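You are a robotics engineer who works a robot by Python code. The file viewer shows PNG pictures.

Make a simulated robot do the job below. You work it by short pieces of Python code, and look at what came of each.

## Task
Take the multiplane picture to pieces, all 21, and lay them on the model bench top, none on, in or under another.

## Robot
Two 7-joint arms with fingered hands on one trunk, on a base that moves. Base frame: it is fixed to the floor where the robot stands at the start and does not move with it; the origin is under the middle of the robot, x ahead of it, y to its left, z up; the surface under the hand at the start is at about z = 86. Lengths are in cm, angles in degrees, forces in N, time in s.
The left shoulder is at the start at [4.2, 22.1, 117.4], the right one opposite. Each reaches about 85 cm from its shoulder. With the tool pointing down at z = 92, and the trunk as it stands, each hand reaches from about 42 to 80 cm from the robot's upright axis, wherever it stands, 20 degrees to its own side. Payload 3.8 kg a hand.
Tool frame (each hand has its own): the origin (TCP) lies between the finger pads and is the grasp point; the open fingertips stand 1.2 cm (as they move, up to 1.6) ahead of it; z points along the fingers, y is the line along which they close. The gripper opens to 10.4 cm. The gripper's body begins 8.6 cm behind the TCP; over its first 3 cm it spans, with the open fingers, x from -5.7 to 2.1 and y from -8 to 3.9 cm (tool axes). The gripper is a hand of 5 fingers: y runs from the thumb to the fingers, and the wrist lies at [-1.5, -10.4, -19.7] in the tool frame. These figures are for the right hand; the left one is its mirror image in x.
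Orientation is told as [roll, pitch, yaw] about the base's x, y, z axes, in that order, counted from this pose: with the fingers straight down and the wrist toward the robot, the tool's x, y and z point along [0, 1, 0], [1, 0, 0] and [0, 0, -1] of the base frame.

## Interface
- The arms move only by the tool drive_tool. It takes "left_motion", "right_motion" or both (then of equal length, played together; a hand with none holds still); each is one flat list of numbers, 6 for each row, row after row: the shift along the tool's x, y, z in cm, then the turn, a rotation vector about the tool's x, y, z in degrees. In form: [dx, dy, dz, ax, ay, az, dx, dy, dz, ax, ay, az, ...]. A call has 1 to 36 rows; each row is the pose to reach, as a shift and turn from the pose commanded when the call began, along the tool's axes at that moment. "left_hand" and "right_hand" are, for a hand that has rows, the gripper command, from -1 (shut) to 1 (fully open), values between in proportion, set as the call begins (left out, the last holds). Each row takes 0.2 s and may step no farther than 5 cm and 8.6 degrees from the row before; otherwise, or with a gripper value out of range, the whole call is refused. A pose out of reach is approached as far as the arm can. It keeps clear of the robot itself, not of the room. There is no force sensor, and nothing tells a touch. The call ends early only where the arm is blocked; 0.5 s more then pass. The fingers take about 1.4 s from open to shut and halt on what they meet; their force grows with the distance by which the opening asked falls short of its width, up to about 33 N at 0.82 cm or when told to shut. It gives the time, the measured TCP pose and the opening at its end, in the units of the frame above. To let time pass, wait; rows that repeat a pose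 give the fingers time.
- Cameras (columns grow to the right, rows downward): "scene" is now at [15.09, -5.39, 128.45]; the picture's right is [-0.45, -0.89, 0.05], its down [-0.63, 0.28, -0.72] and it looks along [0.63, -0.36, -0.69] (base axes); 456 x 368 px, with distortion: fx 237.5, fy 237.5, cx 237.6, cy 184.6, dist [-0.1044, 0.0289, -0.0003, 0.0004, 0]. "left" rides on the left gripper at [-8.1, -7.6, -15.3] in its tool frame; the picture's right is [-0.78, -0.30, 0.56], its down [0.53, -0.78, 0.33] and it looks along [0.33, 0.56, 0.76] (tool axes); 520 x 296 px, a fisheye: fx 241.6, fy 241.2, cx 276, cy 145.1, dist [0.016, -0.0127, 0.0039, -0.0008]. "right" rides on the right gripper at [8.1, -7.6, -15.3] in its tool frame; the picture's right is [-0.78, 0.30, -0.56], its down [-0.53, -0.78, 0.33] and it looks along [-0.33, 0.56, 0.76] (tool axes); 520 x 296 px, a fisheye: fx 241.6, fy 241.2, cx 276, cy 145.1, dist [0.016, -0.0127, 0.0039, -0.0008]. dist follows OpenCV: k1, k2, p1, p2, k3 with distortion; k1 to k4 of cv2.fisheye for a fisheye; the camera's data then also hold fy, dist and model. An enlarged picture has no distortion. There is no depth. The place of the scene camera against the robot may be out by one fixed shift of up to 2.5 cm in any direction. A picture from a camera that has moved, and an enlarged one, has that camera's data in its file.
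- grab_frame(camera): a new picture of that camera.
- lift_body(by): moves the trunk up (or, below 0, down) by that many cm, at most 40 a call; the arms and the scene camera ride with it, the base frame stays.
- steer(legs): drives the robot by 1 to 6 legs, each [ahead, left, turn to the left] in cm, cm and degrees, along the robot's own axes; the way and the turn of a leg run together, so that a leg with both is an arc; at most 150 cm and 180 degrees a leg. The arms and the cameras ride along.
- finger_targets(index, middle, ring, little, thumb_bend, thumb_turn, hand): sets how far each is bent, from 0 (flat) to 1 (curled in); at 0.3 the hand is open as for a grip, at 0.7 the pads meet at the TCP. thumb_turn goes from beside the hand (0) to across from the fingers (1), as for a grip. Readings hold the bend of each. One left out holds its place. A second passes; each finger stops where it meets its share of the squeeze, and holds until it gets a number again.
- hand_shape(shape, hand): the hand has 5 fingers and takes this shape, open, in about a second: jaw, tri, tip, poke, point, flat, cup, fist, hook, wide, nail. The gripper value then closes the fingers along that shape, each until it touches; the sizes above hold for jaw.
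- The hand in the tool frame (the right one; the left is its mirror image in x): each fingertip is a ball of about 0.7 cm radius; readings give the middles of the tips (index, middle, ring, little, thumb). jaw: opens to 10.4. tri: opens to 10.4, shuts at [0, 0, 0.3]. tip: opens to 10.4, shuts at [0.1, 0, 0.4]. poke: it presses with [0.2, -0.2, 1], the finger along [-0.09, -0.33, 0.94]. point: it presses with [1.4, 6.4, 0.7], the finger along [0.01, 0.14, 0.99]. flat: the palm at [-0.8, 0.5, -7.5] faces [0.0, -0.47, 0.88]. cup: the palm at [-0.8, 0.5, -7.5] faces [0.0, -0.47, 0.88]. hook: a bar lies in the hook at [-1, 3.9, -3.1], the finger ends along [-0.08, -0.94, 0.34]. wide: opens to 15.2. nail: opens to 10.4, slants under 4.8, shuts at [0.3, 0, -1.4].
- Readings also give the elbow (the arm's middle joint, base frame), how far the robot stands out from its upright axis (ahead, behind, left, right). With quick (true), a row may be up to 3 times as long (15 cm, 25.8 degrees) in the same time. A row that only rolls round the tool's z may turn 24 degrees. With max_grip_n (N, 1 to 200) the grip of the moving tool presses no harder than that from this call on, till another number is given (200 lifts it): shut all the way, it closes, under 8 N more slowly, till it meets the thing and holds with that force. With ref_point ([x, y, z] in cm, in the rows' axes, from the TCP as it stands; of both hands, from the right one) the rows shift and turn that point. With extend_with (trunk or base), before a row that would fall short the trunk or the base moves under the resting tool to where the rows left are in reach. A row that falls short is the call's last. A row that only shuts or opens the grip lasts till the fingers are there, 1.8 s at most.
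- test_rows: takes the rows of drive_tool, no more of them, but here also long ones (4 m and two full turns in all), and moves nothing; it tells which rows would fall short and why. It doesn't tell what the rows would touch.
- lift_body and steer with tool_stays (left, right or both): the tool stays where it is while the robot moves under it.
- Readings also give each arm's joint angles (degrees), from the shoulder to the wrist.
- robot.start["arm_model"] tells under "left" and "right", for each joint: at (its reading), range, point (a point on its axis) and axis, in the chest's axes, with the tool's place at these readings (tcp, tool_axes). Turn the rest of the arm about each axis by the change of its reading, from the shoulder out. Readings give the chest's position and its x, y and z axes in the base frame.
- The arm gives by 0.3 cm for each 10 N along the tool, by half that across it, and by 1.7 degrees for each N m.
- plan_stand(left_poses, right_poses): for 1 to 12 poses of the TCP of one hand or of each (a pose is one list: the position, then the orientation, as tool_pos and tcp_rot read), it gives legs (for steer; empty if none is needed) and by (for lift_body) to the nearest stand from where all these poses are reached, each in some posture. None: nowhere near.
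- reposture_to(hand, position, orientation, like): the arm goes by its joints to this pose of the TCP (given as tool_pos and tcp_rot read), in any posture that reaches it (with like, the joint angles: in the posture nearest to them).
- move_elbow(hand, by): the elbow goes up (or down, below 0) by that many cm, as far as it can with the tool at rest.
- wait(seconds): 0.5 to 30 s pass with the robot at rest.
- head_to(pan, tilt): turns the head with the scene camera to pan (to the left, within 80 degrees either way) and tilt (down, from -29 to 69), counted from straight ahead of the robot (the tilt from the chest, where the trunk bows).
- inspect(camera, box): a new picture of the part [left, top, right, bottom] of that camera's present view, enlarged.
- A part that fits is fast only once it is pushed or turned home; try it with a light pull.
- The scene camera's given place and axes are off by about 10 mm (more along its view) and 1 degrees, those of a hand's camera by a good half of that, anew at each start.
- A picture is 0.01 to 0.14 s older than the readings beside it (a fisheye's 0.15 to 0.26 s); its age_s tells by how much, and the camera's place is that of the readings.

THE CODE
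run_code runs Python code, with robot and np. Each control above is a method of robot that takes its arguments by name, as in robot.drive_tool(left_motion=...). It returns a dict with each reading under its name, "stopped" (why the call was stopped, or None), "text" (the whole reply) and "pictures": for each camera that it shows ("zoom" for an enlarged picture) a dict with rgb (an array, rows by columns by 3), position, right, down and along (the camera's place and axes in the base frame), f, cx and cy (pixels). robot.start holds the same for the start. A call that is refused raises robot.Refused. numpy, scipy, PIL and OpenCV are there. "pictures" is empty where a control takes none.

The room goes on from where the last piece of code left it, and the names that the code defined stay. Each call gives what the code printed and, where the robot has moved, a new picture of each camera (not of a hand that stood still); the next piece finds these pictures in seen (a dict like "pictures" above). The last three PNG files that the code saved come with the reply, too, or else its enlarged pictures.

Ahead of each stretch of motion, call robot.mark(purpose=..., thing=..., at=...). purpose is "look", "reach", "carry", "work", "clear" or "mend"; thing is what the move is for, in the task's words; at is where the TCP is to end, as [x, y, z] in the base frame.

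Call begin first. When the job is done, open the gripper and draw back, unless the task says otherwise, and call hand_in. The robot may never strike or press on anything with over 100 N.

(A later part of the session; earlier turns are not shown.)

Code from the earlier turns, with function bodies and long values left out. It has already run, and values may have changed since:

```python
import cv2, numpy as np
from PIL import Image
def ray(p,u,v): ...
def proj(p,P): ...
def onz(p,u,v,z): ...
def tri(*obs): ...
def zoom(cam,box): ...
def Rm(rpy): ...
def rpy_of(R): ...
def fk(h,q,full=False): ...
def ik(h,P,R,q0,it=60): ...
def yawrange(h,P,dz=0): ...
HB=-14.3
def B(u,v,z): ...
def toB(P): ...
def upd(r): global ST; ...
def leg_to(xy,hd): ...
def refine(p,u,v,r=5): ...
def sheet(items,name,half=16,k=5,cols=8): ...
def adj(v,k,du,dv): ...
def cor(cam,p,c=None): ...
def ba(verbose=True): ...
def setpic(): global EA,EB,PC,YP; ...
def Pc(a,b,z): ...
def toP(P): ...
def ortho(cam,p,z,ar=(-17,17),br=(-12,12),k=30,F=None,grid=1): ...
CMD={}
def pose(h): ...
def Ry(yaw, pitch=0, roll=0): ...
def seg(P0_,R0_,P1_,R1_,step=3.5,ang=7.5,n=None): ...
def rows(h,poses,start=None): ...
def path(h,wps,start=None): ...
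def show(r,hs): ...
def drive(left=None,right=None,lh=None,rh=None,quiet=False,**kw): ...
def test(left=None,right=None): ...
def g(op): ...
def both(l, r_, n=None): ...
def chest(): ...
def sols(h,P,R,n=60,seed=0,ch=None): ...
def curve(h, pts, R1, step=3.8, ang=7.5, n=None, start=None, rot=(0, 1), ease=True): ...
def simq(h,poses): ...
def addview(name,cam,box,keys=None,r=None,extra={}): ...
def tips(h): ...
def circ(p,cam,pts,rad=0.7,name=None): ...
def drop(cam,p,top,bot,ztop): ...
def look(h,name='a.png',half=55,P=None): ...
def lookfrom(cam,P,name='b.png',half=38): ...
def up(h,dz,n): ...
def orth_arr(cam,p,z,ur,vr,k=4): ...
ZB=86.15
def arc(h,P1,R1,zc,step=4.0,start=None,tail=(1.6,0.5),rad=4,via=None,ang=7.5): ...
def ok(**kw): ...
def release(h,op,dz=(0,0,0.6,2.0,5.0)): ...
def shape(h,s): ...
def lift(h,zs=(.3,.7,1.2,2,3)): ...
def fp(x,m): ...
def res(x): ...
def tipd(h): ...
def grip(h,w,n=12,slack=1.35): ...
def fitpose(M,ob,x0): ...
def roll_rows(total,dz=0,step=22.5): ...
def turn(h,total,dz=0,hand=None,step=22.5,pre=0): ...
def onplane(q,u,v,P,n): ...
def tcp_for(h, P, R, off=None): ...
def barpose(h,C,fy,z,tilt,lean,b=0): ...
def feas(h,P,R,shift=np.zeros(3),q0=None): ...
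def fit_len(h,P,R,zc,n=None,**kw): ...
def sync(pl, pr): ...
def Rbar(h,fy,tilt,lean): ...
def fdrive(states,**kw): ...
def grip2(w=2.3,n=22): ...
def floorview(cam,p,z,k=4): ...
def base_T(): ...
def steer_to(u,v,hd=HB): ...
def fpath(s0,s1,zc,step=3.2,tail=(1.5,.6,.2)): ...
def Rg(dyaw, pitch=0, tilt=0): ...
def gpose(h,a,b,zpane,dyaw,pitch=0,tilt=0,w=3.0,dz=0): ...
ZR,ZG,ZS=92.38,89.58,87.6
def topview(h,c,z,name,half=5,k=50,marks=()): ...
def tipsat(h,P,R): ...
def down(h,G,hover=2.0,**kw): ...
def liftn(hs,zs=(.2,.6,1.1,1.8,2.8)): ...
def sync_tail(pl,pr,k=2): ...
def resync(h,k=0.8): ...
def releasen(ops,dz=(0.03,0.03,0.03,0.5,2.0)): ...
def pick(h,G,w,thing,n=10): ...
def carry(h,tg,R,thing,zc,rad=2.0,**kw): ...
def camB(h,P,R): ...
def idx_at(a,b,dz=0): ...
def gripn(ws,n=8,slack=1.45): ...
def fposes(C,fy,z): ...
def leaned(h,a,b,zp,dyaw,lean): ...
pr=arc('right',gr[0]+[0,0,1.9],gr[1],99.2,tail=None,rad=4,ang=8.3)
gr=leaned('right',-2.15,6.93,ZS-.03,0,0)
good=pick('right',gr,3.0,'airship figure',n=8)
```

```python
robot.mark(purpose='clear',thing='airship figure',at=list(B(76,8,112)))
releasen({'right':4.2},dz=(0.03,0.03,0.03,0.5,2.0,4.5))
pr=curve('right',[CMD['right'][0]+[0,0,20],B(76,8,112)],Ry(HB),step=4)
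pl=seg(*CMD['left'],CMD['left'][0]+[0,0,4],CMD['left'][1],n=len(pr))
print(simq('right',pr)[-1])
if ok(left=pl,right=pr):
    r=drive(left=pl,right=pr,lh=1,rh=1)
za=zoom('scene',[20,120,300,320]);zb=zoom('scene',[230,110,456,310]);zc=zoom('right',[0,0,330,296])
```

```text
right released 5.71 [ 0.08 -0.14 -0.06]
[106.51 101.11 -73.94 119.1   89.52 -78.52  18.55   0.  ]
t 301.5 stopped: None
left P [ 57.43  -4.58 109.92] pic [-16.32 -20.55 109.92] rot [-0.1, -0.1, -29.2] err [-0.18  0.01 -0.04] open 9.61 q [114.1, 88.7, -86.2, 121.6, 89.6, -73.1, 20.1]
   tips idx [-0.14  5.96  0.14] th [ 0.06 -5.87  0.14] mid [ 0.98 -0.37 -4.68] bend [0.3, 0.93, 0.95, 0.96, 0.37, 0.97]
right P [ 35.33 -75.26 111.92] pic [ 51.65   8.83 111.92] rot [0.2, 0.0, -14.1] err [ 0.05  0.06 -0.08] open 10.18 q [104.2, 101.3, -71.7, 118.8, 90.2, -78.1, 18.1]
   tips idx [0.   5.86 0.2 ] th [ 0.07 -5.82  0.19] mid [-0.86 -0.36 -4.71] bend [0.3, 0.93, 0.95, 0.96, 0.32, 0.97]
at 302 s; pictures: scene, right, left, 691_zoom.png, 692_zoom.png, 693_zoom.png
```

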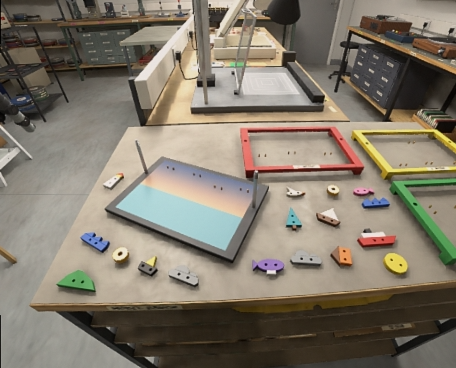

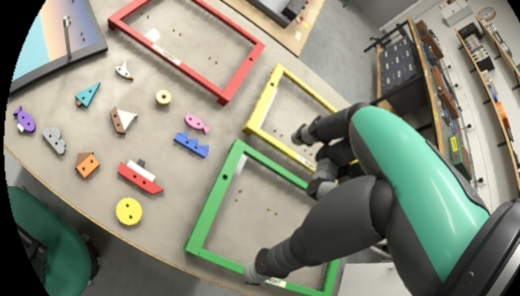

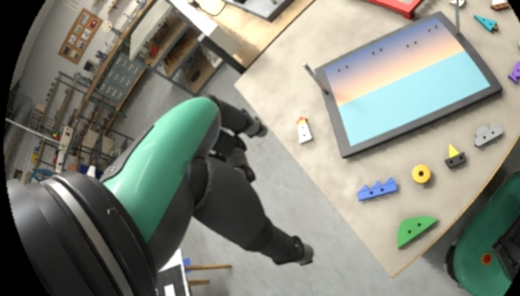

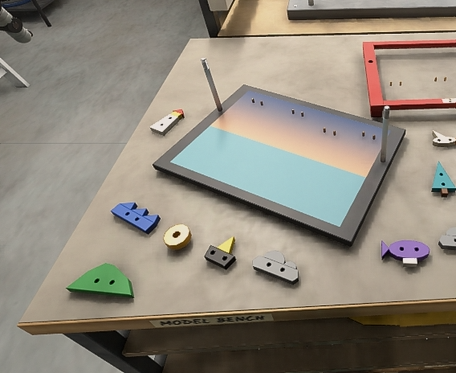

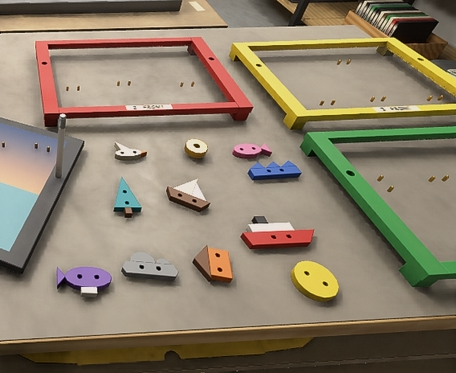

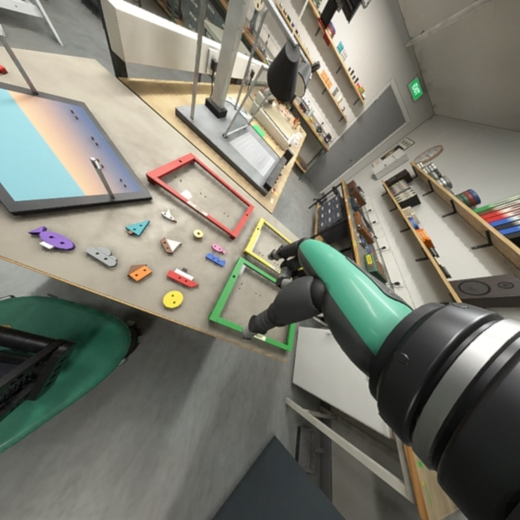

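```python
lookfrom('right',B(42,29,87.5),name='a.png',half=40);lookfrom('left',Pc(-14,-9,87.5),name='b.png',half=35)
ims=[np.array(ortho('scene',seen['scene'],87.3,(-3,62),(-3,63),k=10,F=B,grid=10)),np.array(ortho('right',seen['right'],87.3,(62,113),(-3,63),k=10,F=B,grid=10))]
Image.fromarray(np.hstack(ims)).save('c.png')
```

```text
at 304 s; pictures: a.png, b.png, c.png
```

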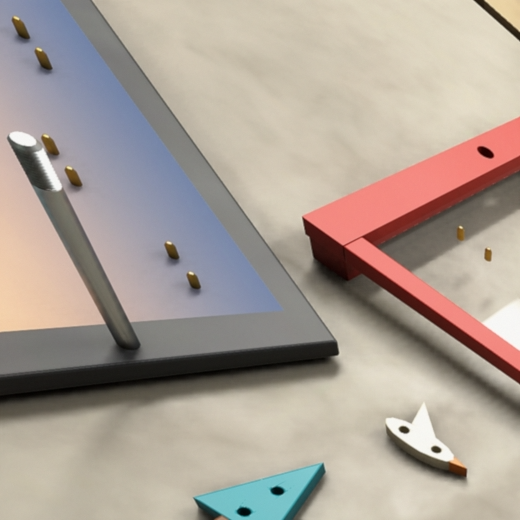

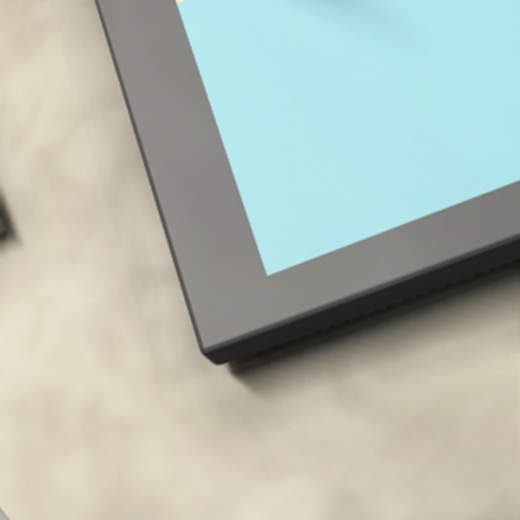

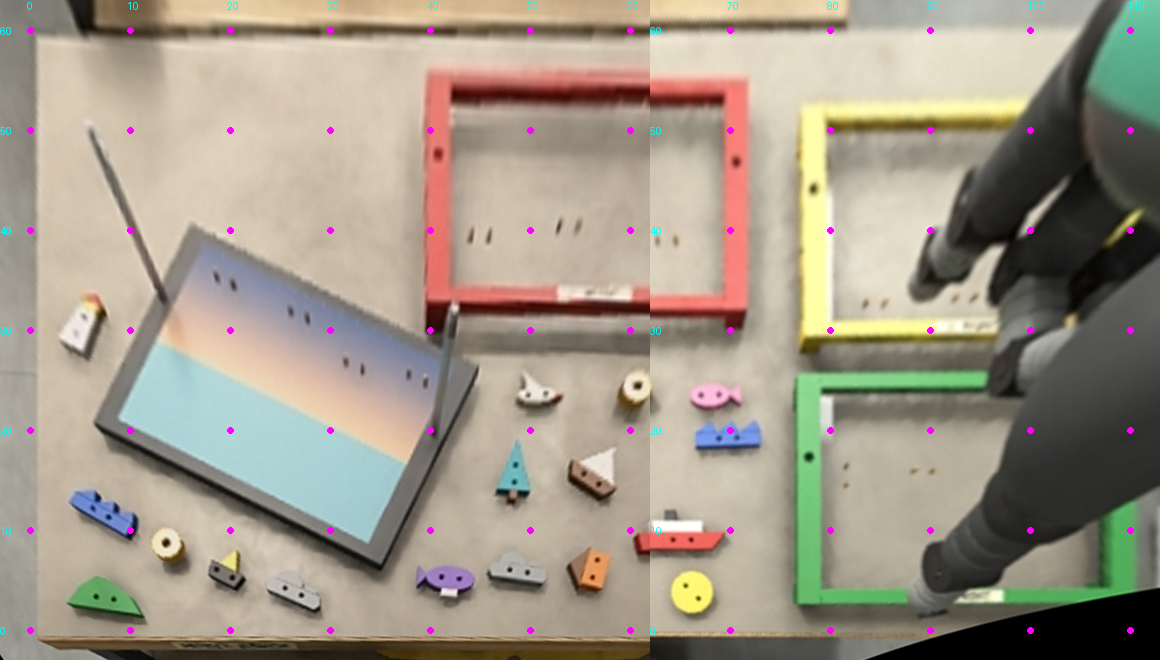

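Request:
hand_in()

```text
Handed in.
```

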